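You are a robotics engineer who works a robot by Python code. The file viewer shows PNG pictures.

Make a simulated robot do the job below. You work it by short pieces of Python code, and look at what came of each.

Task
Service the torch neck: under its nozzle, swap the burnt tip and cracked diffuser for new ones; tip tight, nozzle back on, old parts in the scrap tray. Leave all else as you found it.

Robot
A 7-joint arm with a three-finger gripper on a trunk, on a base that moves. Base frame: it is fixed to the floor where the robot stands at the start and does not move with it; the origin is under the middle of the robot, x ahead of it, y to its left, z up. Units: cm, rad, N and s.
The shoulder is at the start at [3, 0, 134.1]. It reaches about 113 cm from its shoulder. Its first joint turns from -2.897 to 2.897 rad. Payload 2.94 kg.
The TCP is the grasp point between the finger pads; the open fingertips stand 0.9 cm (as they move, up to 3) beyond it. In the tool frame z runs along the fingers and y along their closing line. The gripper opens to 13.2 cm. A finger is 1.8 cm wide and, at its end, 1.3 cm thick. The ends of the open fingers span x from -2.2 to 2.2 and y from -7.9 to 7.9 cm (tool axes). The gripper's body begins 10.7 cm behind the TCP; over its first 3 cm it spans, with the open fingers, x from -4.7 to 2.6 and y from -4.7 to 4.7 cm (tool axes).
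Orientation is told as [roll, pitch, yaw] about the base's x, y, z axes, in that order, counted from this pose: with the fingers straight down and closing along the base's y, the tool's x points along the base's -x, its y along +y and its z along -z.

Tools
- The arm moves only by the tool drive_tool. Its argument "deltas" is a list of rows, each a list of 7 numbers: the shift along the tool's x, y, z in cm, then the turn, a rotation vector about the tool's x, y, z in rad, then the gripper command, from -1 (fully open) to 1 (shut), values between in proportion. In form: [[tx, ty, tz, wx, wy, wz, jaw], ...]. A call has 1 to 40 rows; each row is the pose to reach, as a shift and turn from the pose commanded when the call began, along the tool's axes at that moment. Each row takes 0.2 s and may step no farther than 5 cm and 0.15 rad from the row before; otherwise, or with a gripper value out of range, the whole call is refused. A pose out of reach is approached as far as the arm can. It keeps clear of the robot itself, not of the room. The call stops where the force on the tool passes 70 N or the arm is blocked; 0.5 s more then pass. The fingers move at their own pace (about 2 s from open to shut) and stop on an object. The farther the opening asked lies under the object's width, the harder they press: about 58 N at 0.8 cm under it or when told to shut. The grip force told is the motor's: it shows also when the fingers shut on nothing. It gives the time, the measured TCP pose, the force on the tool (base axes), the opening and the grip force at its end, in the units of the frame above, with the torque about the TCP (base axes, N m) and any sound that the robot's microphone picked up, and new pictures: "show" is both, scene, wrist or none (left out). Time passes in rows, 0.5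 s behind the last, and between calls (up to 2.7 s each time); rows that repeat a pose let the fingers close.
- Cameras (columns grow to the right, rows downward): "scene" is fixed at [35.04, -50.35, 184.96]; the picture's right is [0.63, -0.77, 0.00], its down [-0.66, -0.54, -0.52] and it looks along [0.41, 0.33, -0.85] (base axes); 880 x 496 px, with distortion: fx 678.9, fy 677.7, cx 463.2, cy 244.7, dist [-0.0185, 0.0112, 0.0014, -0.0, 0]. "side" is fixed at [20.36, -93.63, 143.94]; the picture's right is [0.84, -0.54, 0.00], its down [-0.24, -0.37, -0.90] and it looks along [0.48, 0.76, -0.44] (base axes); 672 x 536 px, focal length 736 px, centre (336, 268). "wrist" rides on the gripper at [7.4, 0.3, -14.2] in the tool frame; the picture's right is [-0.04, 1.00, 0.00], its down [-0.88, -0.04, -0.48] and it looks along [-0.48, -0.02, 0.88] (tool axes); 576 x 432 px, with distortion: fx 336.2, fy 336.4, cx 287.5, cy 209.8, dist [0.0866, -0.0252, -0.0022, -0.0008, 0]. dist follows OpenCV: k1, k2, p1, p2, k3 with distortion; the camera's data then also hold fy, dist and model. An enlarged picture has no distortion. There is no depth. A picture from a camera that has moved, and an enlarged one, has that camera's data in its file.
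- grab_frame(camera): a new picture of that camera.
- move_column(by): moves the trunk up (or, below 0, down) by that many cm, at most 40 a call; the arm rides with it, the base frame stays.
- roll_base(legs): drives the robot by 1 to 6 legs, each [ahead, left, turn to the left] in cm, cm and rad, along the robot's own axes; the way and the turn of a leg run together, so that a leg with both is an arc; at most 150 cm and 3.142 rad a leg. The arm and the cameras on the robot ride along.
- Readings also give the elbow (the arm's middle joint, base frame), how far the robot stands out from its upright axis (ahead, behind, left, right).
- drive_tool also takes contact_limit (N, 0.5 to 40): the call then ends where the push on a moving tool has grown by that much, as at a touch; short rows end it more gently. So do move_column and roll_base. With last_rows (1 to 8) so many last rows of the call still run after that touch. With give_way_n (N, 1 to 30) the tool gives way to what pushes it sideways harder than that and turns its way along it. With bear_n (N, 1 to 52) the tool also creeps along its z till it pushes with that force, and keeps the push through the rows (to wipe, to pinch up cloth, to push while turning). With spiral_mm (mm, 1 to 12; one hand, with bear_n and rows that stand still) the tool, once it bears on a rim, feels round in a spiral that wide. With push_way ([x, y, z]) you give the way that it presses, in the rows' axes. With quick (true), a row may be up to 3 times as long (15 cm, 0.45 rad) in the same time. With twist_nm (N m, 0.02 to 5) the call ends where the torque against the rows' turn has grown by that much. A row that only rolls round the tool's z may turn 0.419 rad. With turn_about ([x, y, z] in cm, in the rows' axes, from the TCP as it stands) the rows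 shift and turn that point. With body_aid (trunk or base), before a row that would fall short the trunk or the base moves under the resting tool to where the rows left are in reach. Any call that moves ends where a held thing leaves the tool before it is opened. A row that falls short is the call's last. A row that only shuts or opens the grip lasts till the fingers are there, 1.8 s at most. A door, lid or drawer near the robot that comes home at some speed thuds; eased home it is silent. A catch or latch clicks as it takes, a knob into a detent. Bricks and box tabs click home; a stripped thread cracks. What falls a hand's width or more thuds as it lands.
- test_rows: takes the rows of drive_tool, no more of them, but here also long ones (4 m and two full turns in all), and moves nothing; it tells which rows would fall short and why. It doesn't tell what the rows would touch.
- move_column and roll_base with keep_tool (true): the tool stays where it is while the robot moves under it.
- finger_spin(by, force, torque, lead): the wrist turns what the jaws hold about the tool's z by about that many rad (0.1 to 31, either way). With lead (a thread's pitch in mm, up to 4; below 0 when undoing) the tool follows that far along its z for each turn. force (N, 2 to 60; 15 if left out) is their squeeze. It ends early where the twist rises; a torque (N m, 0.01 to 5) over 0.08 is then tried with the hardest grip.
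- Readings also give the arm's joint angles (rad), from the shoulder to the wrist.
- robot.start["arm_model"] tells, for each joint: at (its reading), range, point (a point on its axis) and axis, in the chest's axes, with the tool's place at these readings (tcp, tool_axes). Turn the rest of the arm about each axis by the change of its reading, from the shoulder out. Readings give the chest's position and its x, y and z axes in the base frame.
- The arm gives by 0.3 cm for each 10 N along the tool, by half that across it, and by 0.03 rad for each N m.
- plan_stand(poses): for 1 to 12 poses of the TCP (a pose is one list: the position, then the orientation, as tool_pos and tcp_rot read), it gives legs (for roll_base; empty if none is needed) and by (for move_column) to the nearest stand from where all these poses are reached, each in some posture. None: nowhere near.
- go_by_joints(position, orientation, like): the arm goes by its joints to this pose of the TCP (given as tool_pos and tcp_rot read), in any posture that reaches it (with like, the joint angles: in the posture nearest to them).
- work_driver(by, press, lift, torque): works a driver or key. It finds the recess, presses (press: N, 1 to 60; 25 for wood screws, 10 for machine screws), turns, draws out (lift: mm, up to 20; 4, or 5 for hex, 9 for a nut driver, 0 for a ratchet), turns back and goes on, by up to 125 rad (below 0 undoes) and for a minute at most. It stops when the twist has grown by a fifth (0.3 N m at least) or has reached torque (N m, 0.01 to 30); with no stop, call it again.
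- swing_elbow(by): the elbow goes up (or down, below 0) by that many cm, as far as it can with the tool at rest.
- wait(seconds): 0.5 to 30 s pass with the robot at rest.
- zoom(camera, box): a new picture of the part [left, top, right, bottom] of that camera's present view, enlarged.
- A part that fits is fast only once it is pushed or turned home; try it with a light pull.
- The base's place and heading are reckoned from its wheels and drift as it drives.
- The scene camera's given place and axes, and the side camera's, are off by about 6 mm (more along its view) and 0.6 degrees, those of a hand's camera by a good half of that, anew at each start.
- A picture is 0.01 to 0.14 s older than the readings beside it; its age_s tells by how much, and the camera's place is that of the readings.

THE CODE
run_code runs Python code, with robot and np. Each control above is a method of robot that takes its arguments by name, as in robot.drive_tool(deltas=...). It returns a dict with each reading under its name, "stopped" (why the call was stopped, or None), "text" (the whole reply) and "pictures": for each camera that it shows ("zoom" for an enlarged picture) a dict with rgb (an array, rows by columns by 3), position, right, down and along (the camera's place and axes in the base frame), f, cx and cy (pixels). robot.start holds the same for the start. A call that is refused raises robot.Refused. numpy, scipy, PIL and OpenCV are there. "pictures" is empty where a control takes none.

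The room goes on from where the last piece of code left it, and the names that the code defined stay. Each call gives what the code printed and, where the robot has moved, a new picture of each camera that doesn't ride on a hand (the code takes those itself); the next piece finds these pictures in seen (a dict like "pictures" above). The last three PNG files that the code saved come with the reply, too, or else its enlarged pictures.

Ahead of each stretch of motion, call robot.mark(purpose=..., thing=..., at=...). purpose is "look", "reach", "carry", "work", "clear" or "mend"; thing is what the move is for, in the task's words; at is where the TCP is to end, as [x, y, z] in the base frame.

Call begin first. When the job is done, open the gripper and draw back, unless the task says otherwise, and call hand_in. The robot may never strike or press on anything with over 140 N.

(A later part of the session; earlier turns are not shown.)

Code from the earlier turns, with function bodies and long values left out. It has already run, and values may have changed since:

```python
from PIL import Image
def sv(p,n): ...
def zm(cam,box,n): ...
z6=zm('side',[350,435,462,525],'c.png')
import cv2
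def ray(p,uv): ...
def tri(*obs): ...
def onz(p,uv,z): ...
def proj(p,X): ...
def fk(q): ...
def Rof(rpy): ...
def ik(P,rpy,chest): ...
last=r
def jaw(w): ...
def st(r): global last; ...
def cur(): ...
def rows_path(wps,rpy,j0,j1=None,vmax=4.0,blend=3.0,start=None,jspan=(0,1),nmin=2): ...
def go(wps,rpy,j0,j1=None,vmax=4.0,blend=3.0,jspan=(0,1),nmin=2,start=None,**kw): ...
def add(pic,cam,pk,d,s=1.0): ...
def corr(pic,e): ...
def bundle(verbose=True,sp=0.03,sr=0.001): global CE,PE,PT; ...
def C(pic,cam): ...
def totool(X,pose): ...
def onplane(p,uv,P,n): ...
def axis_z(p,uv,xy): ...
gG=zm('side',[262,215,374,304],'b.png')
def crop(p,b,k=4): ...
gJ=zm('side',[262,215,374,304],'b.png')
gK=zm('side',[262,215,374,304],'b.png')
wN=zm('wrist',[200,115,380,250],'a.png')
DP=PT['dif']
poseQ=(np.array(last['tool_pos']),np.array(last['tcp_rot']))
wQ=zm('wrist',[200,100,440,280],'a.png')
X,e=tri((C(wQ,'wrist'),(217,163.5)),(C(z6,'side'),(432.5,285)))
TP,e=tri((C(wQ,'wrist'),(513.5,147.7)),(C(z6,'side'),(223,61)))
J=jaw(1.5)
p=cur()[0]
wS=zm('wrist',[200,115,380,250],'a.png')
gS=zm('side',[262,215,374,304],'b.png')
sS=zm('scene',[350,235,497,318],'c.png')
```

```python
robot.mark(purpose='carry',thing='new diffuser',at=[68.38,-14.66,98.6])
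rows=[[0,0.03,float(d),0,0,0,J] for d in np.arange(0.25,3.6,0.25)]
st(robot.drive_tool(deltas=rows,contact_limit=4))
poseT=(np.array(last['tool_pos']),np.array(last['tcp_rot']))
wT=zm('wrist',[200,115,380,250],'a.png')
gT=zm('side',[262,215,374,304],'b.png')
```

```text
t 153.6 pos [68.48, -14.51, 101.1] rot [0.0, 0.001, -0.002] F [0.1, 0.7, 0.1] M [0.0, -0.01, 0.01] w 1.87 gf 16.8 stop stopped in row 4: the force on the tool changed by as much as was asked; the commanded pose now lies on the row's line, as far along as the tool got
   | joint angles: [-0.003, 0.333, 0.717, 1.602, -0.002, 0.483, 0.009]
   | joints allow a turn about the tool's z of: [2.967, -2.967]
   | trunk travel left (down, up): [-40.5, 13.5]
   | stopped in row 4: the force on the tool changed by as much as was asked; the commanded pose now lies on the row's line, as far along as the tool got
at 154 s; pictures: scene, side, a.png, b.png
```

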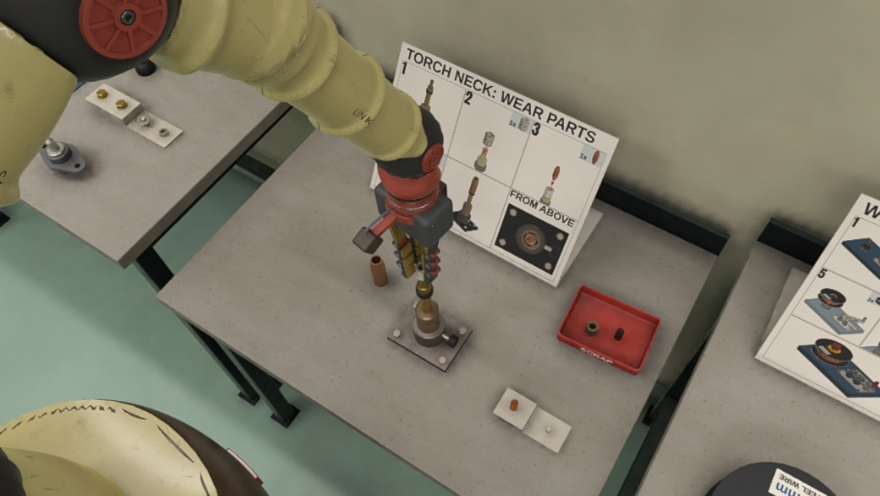

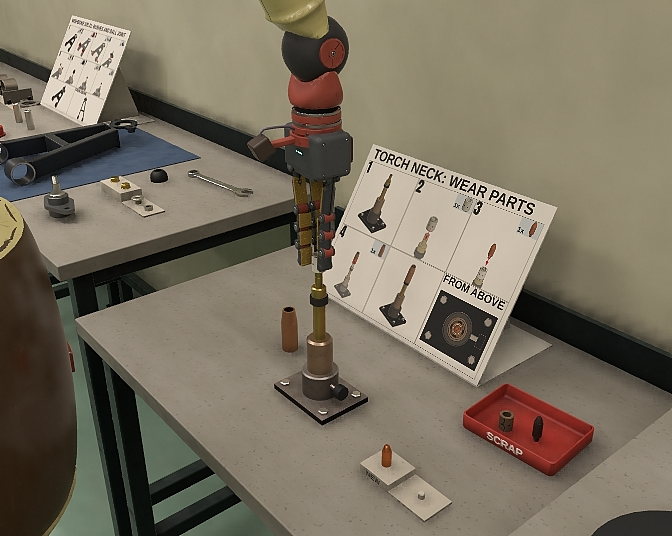

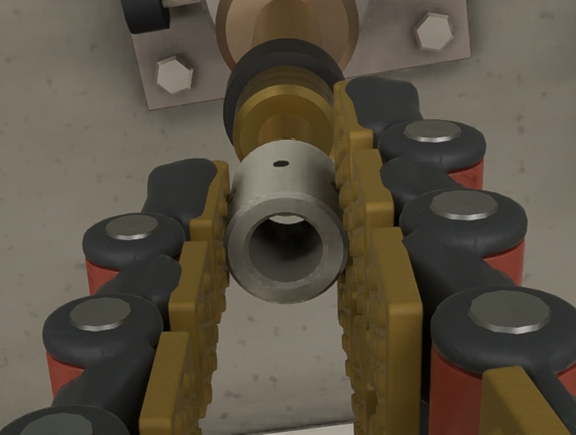

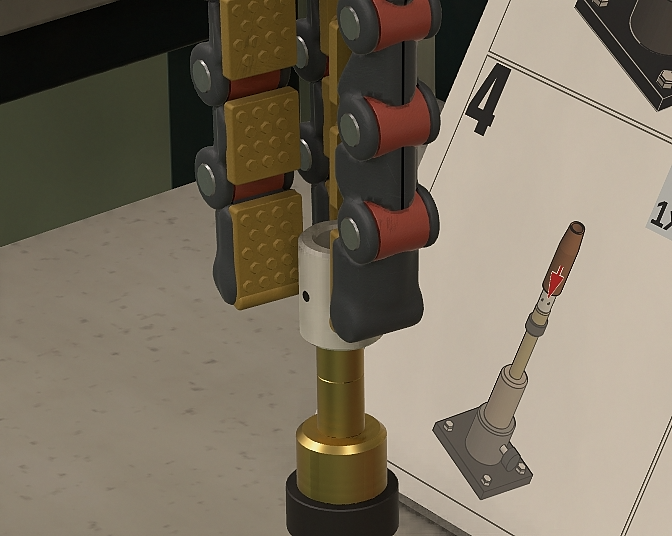

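```python
from scipy.ndimage import map_coordinates, gaussian_filter
def circ(c,r,a0=0,a1=360,n=60):
    a=np.radians(np.linspace(a0,a1,n));return np.array(c)+r*np.stack([np.cos(a),np.sin(a),0*a],1)
def fitc(p,c,r,arcs,rng=0.25,step=0.0125):
    im=gaussian_filter(p['rgb'].astype(float),(0.8,0.8,0))
    P=np.vstack([circ(c,r,a,b,40) for a,b in arcs]);Po=np.vstack([circ(c,r+0.01,a,b,40) for a,b in arcs])
    u=proj(p,P);n=proj(p,Po)-u;n/=np.linalg.norm(n,axis=1)[:,None]
    jx=(proj(p,P+[0.1,0,0])-u)/0.1;jy=(proj(p,P+[0,0.1,0])-u)/0.1
    best=(-1,0,0)
    for dx in np.arange(-rng,rng+1e-6,step):
        for dy in np.arange(-rng,rng+1e-6,step):
            v=u+jx*dx+jy*dy;a=v+n;b=v-n
            g=np.sqrt(sum((map_coordinates(im[...,k],a.T[::-1],order=1)-map_coordinates(im[...,k],b.T[::-1],order=1))**2 for k in range(3)))
            s=np.sqrt(g).mean()
            if s>best[0]: best=(s,dx,dy)
    return np.array(c)+[best[1],best[2],0]
def draw(p,cs,box,k=3):
    im=crop(p,box,k).copy()
    for c,r in cs:
        for u in proj(p,circ(c,r,n=49)): cv2.circle(im,(int(round((u[0]-box[0]+.5)*k-.5)),int(round((u[1]-box[1]+.5)*k-.5))),1,(0,255,255),-1)
    return im
ims=[]
for nm,w,zt in (('N',wN,97.25),('T',wT,99.8)):
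    p=C(w,'wrist')
    ring=fitc(p,[68.4,-14.57,94.62],1.08,[(115,235)])
    d=fitc(p,[68.4,-14.57,zt],1.0,[(-70,70),(120,240)])
    print(nm,ring,d,d-ring)
    ims.append(draw(p,[(ring,1.08),(d,1.0),(d-[0,0,2.3],1.0),([*ring[:2],97.33],0.55)],(200,30,370,320)))
Image.fromarray(np.hstack(ims)).save('a.png')
sT=zm('scene',[350,235,497,318],'c.png')
print('hole',tri((C(wT,'wrist'),(281,163)),(C(gT,'side'),(305.5,296))))
print('hole S',tri((C(wS,'wrist'),(281,163)),(C(gS,'side'),(303.5,271)),(C(sS,'scene'),(405,233))))
```

```text
N [ 68.438 -14.557  94.62 ] [ 68.238 -14.533  97.25 ] [-0.2    0.025  2.63 ]
T [ 68.4   -14.633  94.62 ] [ 68.413 -14.607  99.8  ] [0.013 0.025 5.18 ]
hole (array([ 67.434, -14.646,  98.553]), [0.01, 0.01])
hole S (array([ 67.358, -14.714,  99.255]), [0.05, 0.02, 0.03])
at 154 s; pictures: a.png, c.png
```

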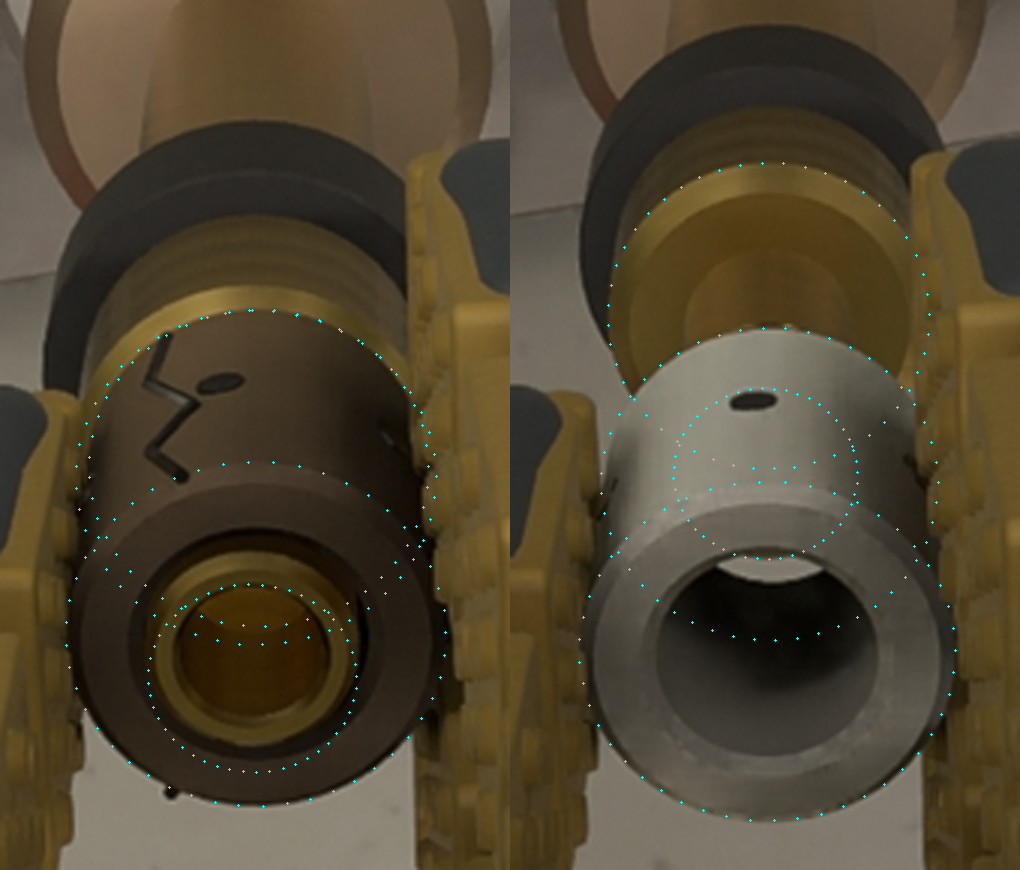

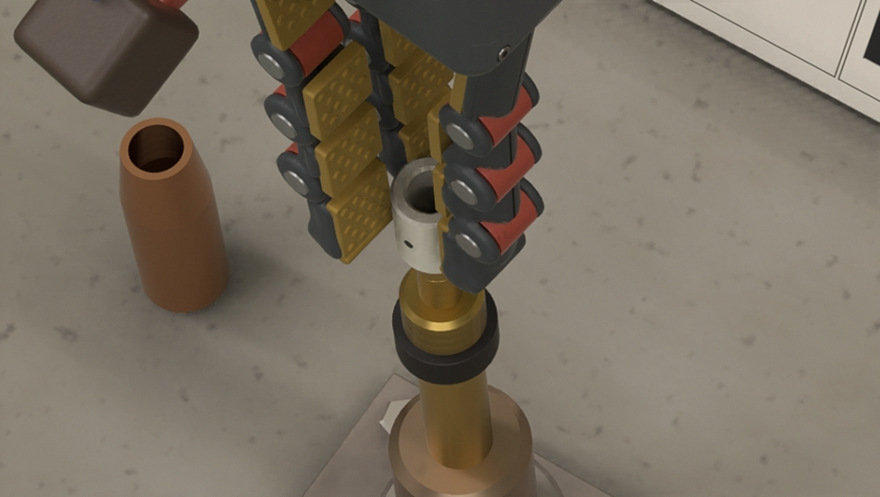

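```python
rows=[[0.11,-0.01,0,0,0,0,J]]+[[0.11,-0.01,float(d),0,0,0,J] for d in [0.08,0.18,0.3,0.5,0.75,1,1.3,1.6,1.9,2.2,2.4,2.6,2.8]]
st(robot.drive_tool(deltas=rows,contact_limit=5))
poseU=(np.array(last['tool_pos']),np.array(last['tcp_rot']))
wU=zm('wrist',[200,115,380,250],'a.png')
gU=zm('side',[262,215,374,304],'b.png')
```

```text
t 157.1 pos [68.38, -14.71, 98.65] rot [0.0, 0.001, -0.002] F [-0.5, -0.9, -1.9] M [0.0, 0.02, -0.04] w 1.87 gf 16.3 stop stopped in row 14: the force on the tool changed by as much as was asked; the commanded pose now lies on the row's line, as far along as the tool got
   | joint angles: [-0.005, 0.375, 0.735, 1.581, -0.003, 0.445, 0.012]
   | joints allow a turn about the tool's z of: [2.967, -2.967]
   | trunk travel left (down, up): [-40.5, 13.5]
   | stopped in row 14: the force on the tool changed by as much as was asked; the commanded pose now lies on the row's line, as far along as the tool got
at 157 s; pictures: scene, side, a.png, b.png
```

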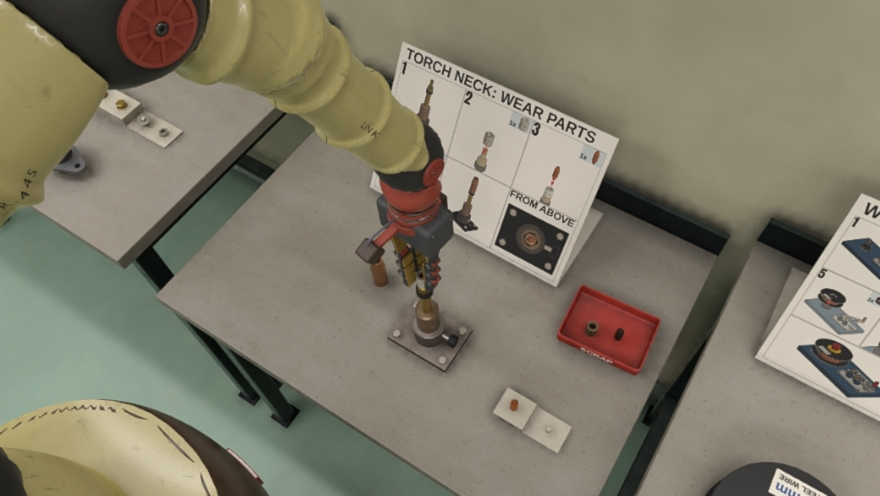

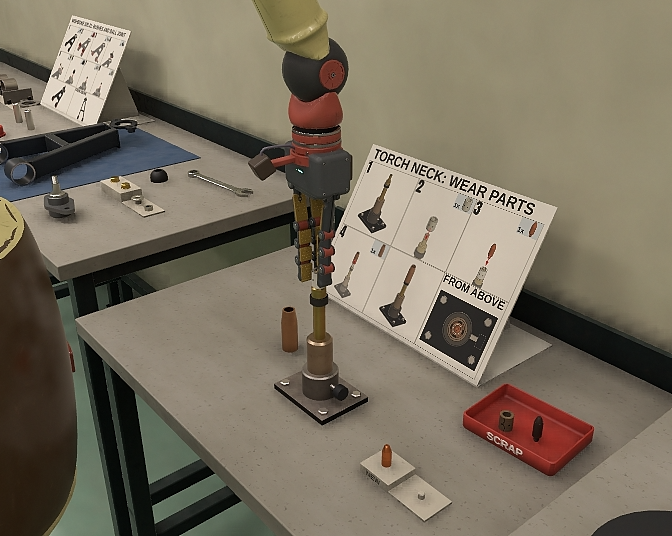

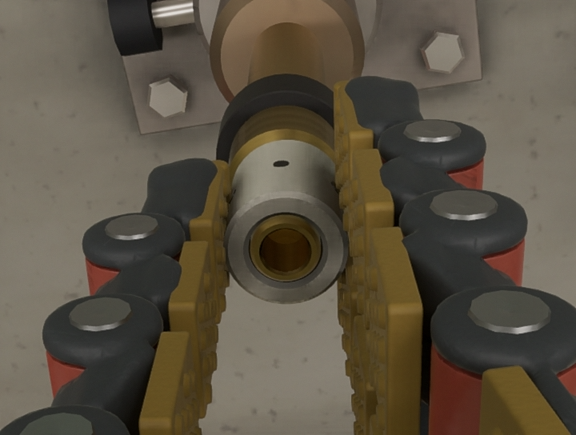

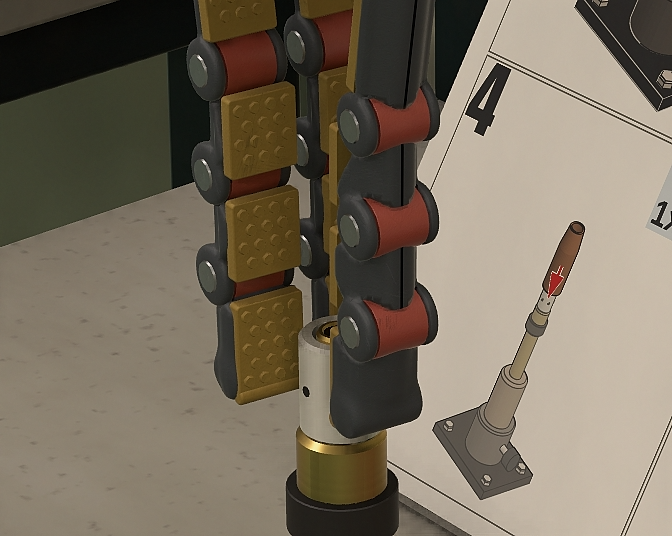

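```python
robot.mark(purpose='clear',thing='new diffuser',at=[68.4,-14.65,98.65])
st(robot.drive_tool(deltas=[[0,0,0,0,0,0,jaw(3.2)]]))
robot.mark(purpose='reach',thing='new tip',at=[float(TP[0]),float(TP[1]),80.5])
p=cur()[0]
go([[p[0],p[1],105],[TP[0],TP[1],102],[TP[0],TP[1]-0.05,84.0]],[0,0,0],jaw(3.2),jaw(2.6),blend=6,jspan=(0.3,0.8))
poseV=(np.array(last['tool_pos']),np.array(last['tcp_rot']))
wV=zm('wrist',[200,115,380,250],'a.png')
gV=zm('side',[330,400,442,490],'b.png')
gV2=zm('side',[262,235,374,324],'c.png')
```

```text
t 158.5 pos [68.37, -14.65, 98.73] rot [0.003, -0.005, -0.001] F [-0.7, 0.2, 0.3] M [0.01, 0.0, -0.02] w 3.22 gf 0.0 stop None
   | mean force: [-0.13, -0.17, -0.22]
   | joint angles: [-0.003, 0.37, 0.737, 1.585, 0.003, 0.438, 0.003]
   | joints allow a turn about the tool's z of: [2.967, -2.967]
   | trunk travel left (down, up): [-40.5, 13.5]
t 162.5 pos [66.87, -33.89, 83.83] rot [-0.003, -0.001, -0.003] F [-0.4, 1.3, 0.4] M [0.02, 0.01, 0.0] w 2.66 gf 0.1 stop None
   | joint angles: [0.36, 0.703, 0.775, 1.353, -0.003, 0.305, -0.353]
   | joints allow a turn about the tool's z of: [3.316, -2.618]
   | trunk travel left (down, up): [-40.5, 13.5]
at 163 s; pictures: scene, side, a.png, b.png, c.png
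```

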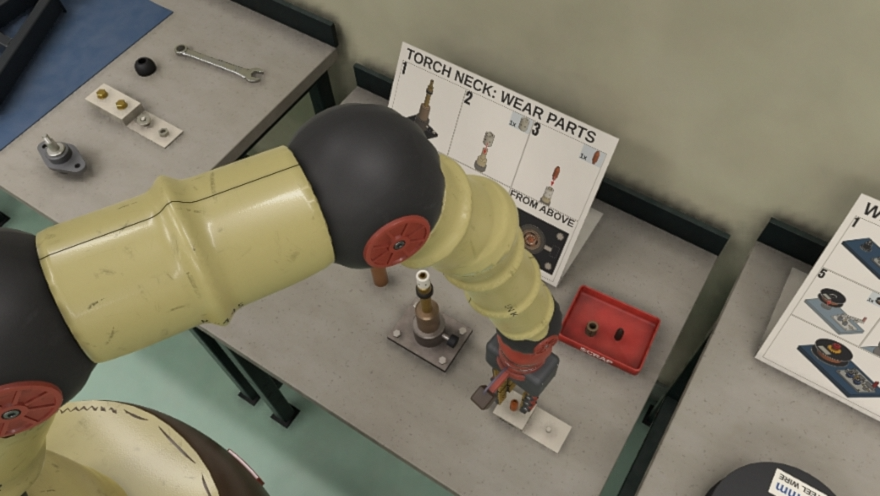

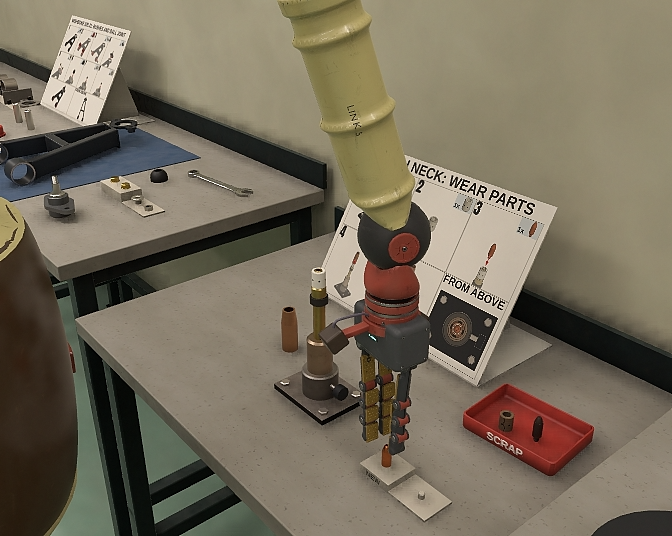

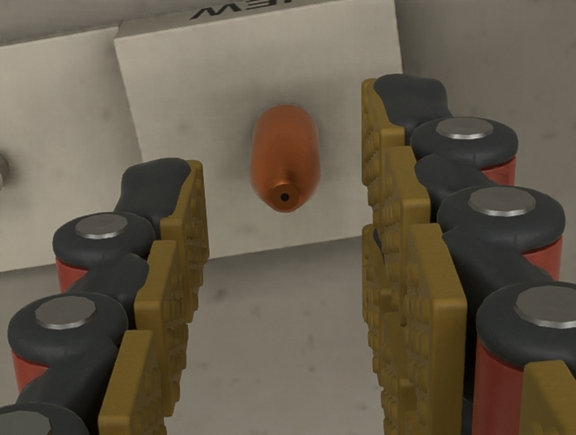

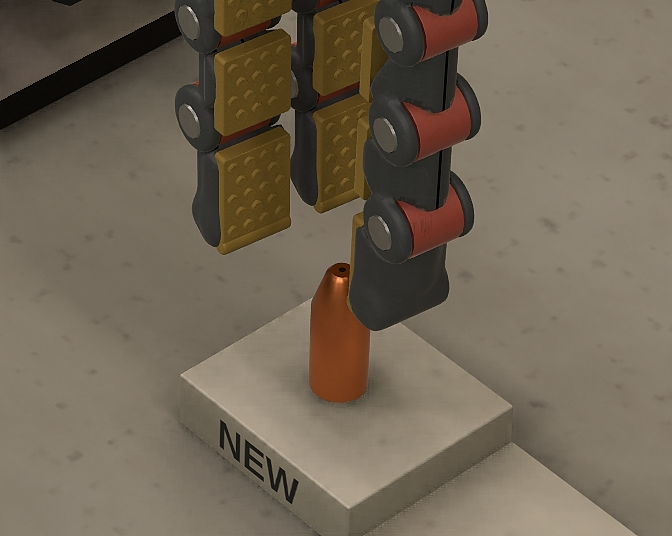

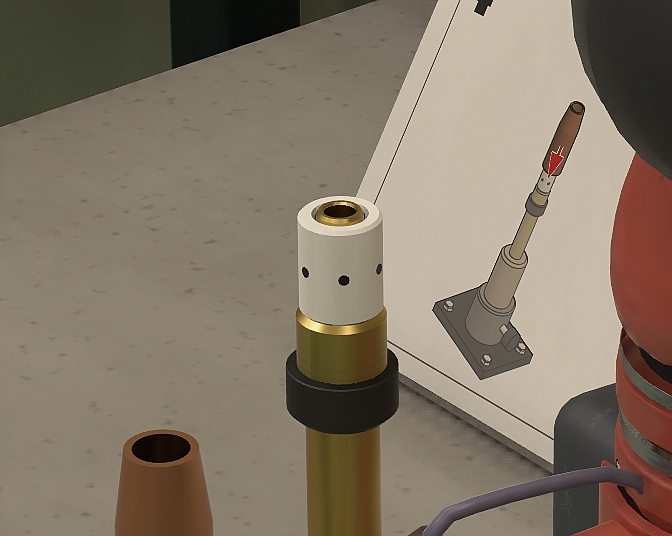

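```python
X,e=tri((C(wV,'wrist'),(285,197.3)),(C(gV,'side'),(342,269.5)));tt=totool(X,poseV);print(X,e,tt)
X2,e=tri((C(wV,'wrist'),(362,80)),(C(gV,'side'),(221,254)));print('finger',totool(X2,poseV),e)
dz=tt[2]-0.2
rows=[[float(tt[0]*k),float((tt[1]-0.05)*k),float(dz*k),0,0,0,jaw(2.6-0.4*k)] for k in (0.2,0.55,0.85,1)]
st(robot.drive_tool(deltas=rows))
wW0=zm('wrist',[200,115,380,250],'c.png')
J=jaw(0.55)
st(robot.drive_tool(deltas=[[0,0,0,0,0,0,J]]))
poseW=(np.array(last['tool_pos']),np.array(last['tcp_rot']))
wW=zm('wrist',[200,115,380,250],'a.png')
gW=zm('side',[330,400,442,490],'b.png')
```

```text
[ 67.001 -33.891  80.296] [0.02, 0.02] [-0.128  0.01   3.534]
finger [2.149 1.367 3.039] [0.0, 0.0]
t 163.7 pos [67.05, -33.97, 80.68] rot [0.001, 0.005, -0.005] F [-0.1, -0.6, 0.7] M [-0.02, 0.03, 0.01] w 2.27 gf 0.0 stop None
   | joint angles: [0.356, 0.782, 0.773, 1.297, -0.002, 0.29, -0.351]
   | joints allow a turn about the tool's z of: [3.316, -2.618]
   | trunk travel left (down, up): [-40.5, 13.5]
t 165.2 pos [67.0, -34.0, 80.71] rot [-0.004, 0.003, -0.007] F [0.8, -2.1, 0.3] M [-0.05, -0.04, 0.0] w 1.14 gf 31.4 stop None
   | mean force: [0.02, -0.58, 0.16]
   | joint angles: [0.356, 0.778, 0.775, 1.299, -0.014, 0.284, -0.337]
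   | joints allow a turn about the tool's z of: [3.316, -2.618]
   | trunk travel left (down, up): [-40.5, 13.5]
at 165 s; pictures: scene, side, c.png, a.png, b.png
```

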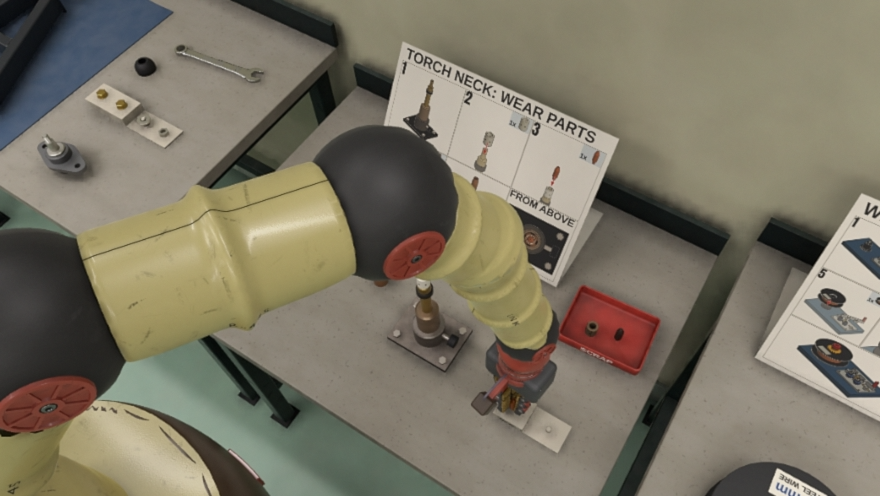

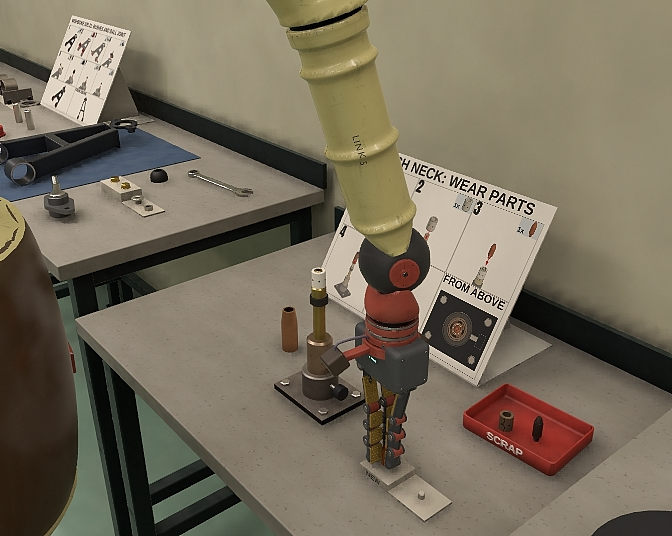

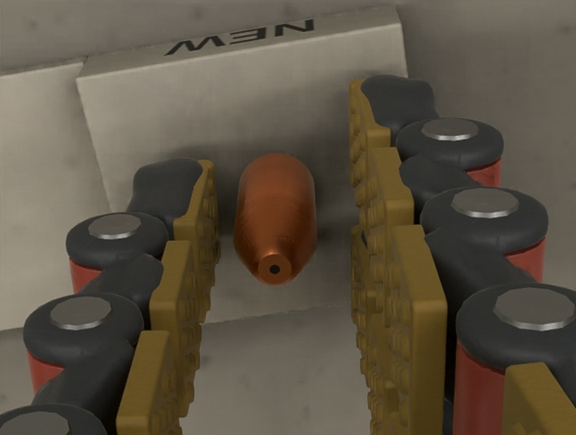

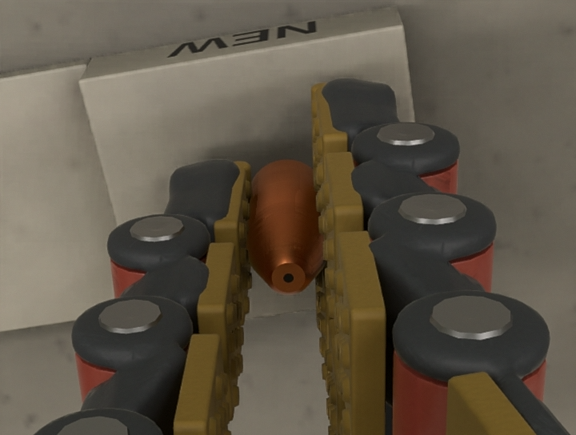

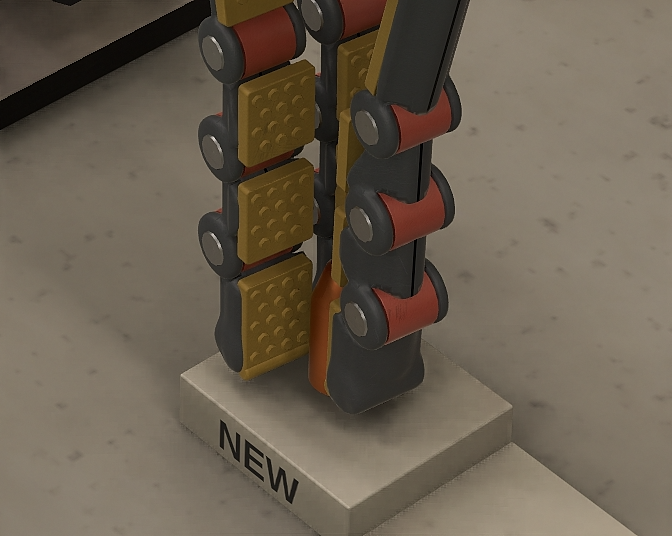

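```python
robot.mark(purpose='carry',thing='new tip',at=[68.4,-14.6,102.5])
p=cur()[0]
rows=rows_path([[p[0],p[1],99],[68.4,-18,105],[68.4,-14.6,105],[68.4,-14.6,102.55]],[0,0,2.635],1,blend=8)
t=robot.test_rows(deltas=rows)['text'];print(t,len(rows))
assert t.startswith('every')
st(robot.drive_tool(deltas=rows))
poseX=(np.array(last['tool_pos']),np.array(last['tcp_rot']))
wX=zm('wrist',[200,115,380,250],'a.png')
gX=zm('side',[262,215,374,304],'b.png')
im=np.hstack([crop(p,(290,150,390,370)) for p in (gK,gX)])
Image.fromarray((255*(im/255.)**0.6).astype(np.uint8)).save('c.png')
```

```text
every row is in reach 26
t 171.4 pos [68.32, -14.54, 102.48] rot [-0.003, 0.002, 2.641] F [-0.4, -1.0, -0.5] M [-0.01, 0.01, 0.02] w 1.11 gf 53.9 stop None
   | joint angles: [-0.005, 0.305, 0.703, 1.627, 0.003, 0.497, -2.639]
   | joints allow a turn about the tool's z of: [5.585, -0.349]
   | trunk travel left (down, up): [-40.5, 13.5]
at 171 s; pictures: scene, side, a.png, b.png, c.png
```

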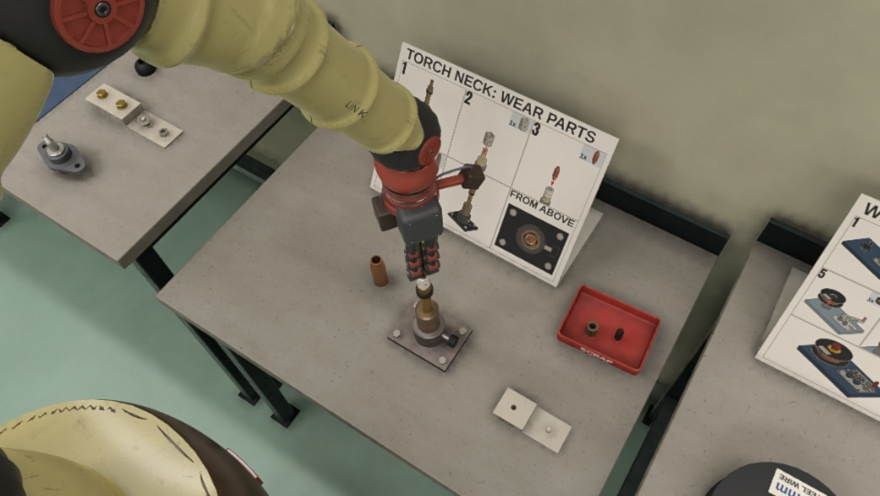

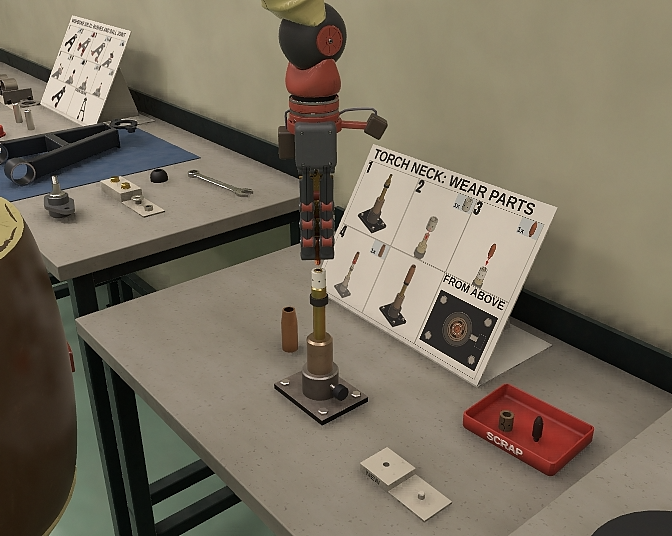

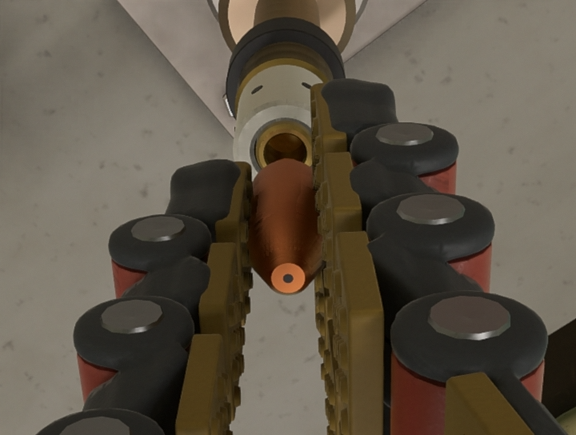

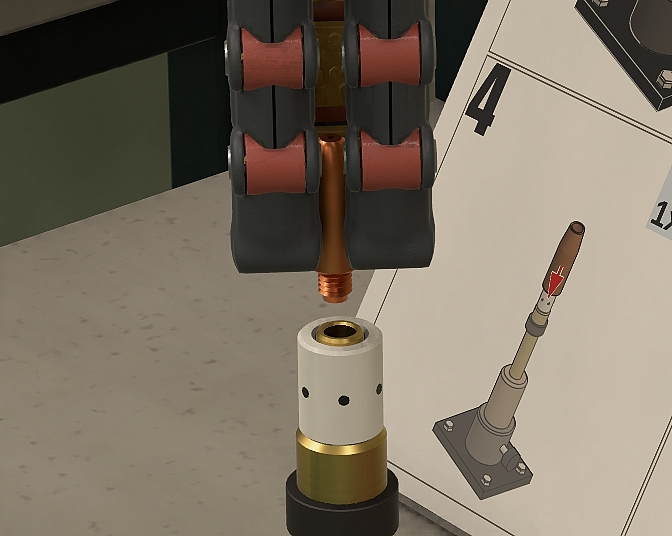

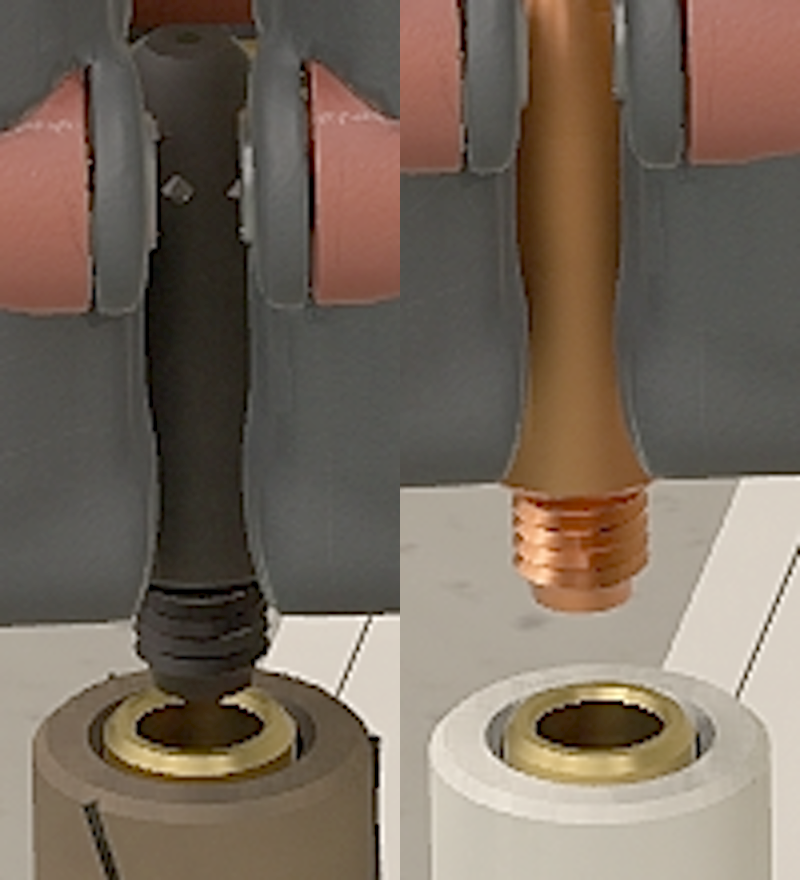

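```python
robot.mark(purpose='carry',thing='new tip',at=[68.4,-14.6,101.35])
rows=[[0.06,-0.005,0.2,0,0,0,1]]+[[0.09,-0.01,float(d),0,0,0,1] for d in [0.4,0.6,0.75,0.9,1.0,1.1,1.2,1.3,1.4,1.5]]
st(robot.drive_tool(deltas=rows,contact_limit=3))
poseY=(np.array(last['tool_pos']),np.array(last['tcp_rot']))
wY=zm('wrist',[200,115,380,250],'a.png')
gY=zm('side',[262,215,374,304],'b.png')
im=np.hstack([crop(p,(290,150,390,370)) for p in (gJ,gY)])
Image.fromarray((255*(im/255.)**0.6).astype(np.uint8)).save('c.png')
```

```text
t 173.5 pos [68.43, -14.62, 101.48] rot [-0.003, 0.004, 2.641] F [1.9, 1.4, -1.9] M [0.01, -0.01, -0.03] w 1.11 gf 54.0 stop stopped in row 8: the force on the tool changed by as much as was asked; the commanded pose now lies on the row's line, as far along as the tool got
   | joint angles: [-0.003, 0.325, 0.71, 1.616, 0.003, 0.48, -2.639]
   | joints allow a turn about the tool's z of: [5.585, -0.349]
   | trunk travel left (down, up): [-40.5, 13.5]
   | stopped in row 8: the force on the tool changed by as much as was asked; the commanded pose now lies on the row's line, as far along as the tool got
at 174 s; pictures: scene, side, a.png, b.png, c.png
```

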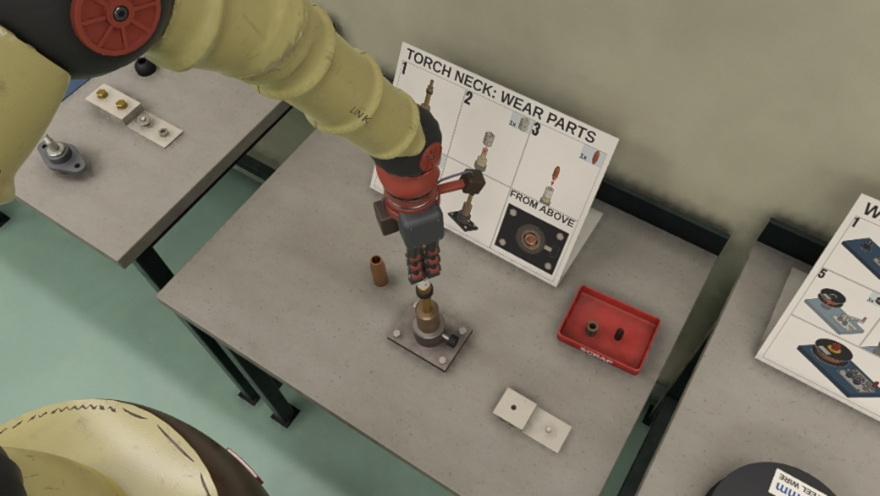

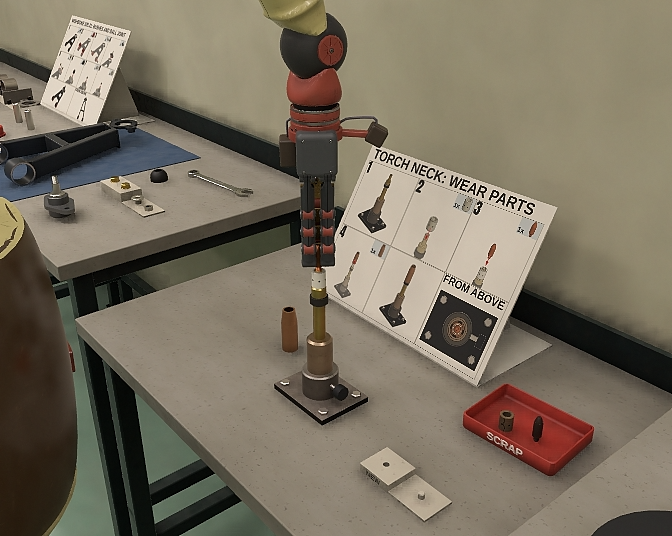

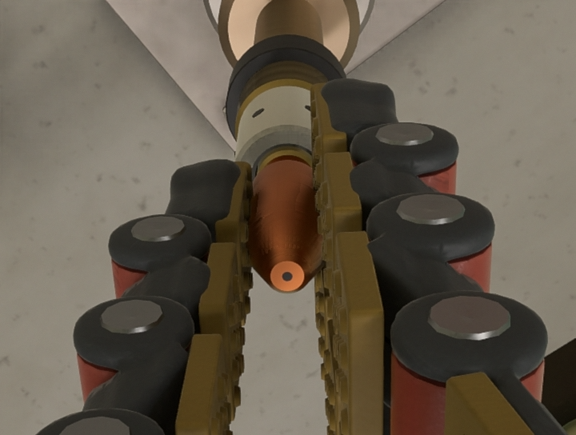

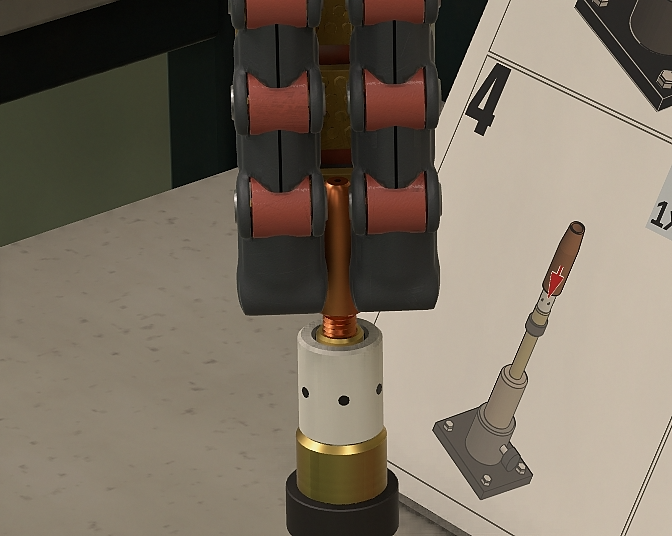

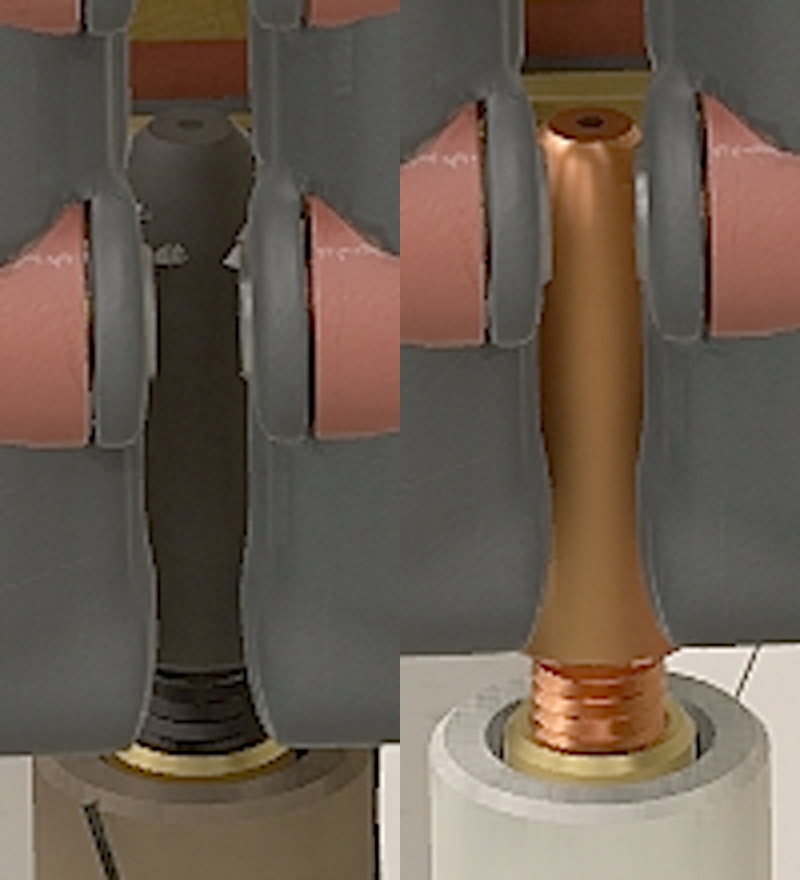

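```python
robot.mark(purpose='work',thing='new tip',at=[68.4,-14.6,100.85])
rows=[[0,0,0,0,0,float(a),1] for a in np.r_[0.05,0.2,np.linspace(0.45,5.2,18)]]
st(robot.drive_tool(deltas=rows,bear_n=4,twist_nm=0.2))
poseZ=(np.array(last['tool_pos']),np.array(last['tcp_rot']))
wZ=zm('wrist',[200,115,380,250],'a.png')
gZ=zm('side',[262,215,374,304],'b.png')
im=np.hstack([crop(p,(290,150,390,370)) for p in (gY,gZ)])
Image.fromarray((255*(im/255.)**0.6).astype(np.uint8)).save('c.png')
```

```text
t 178.0 pos [68.34, -14.61, 101.36] rot [0.003, -0.001, -2.559] F [0.3, 1.6, 3.9] M [0.07, -0.01, 0.0] w 1.11 gf 52.8 stop None
   | joint angles: [-0.003, 0.332, 0.709, 1.611, 0.0, 0.485, 2.566]
   | joints allow a turn about the tool's z of: [0.349, -5.585]
   | trunk travel left (down, up): [-40.5, 13.5]
at 178 s; pictures: scene, side, a.png, b.png, c.png
```

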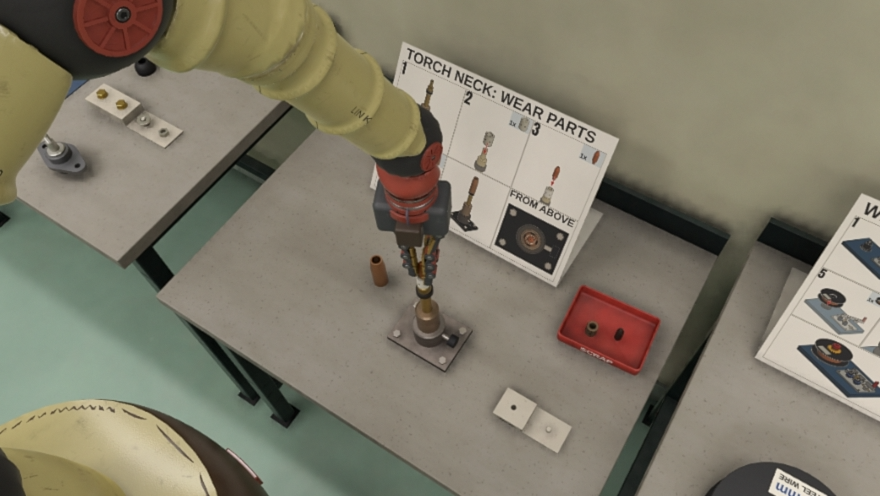

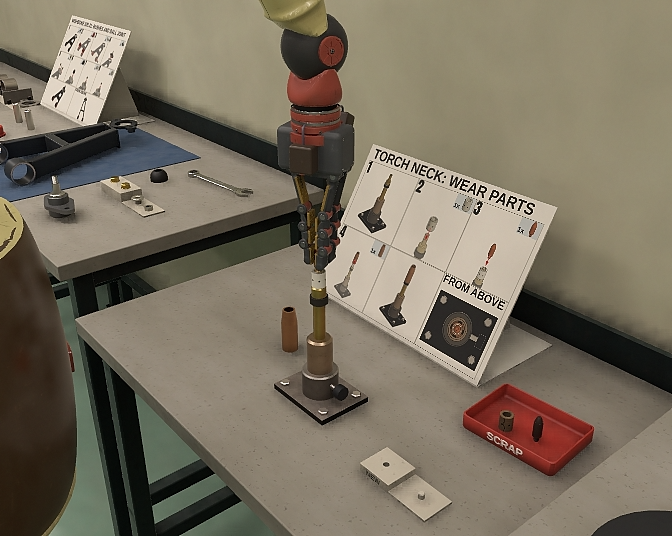

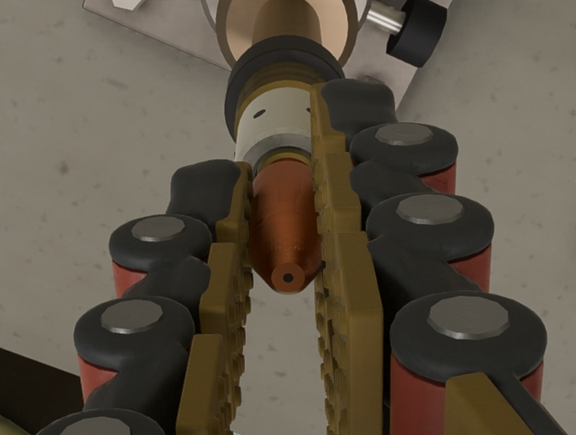

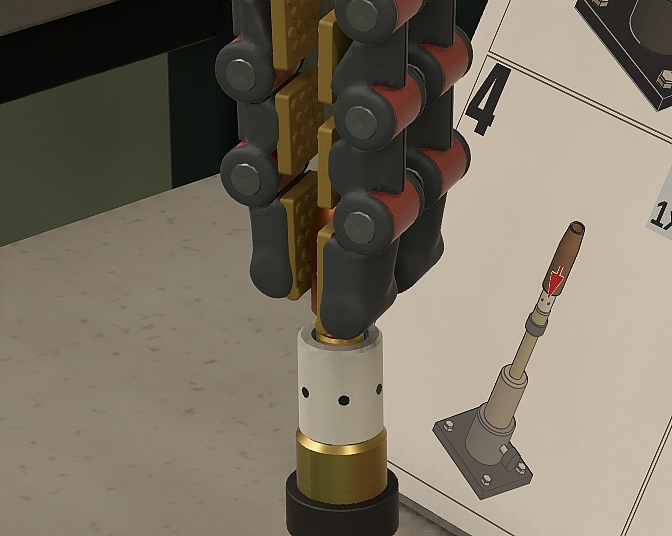

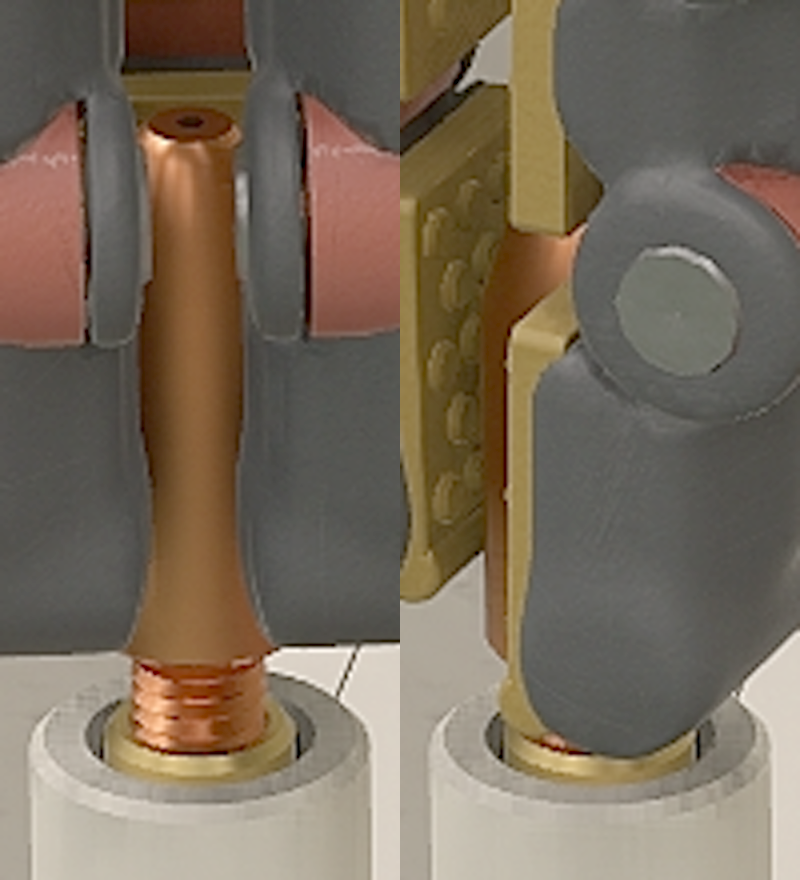

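```python
st(robot.finger_spin(by=31,force=20,torque=0.5,lead=1.25))
pose1=(np.array(last['tool_pos']),np.array(last['tcp_rot']))
w_1=zm('wrist',[200,115,380,250],'a.png')
g_1=zm('side',[262,215,374,304],'b.png')
im=np.hstack([crop(p,(290,150,390,370)) for p in (gG,g_1)])
Image.fromarray((255*(im/255.)**0.6).astype(np.uint8)).save('c.png')
```

```text
t 239.1 pos [68.33, -14.71, 100.8] rot [-0.006, -0.013, -2.582] F [-0.3, -0.9, -0.2] M [0.0, -0.03, 0.03] w 1.69 gf 0.2 stop None
   | mean force: [-0.45, 0.38, -0.79]
   | joint angles: [-0.003, 0.351, 0.703, 1.6, -0.002, 0.497, 2.588]
   | trunk travel left (down, up): [-40.5, 13.5]
   | fingers rolled: 25.133
   | strokes: 9
at 239 s; pictures: scene, side, a.png, b.png, c.png
```

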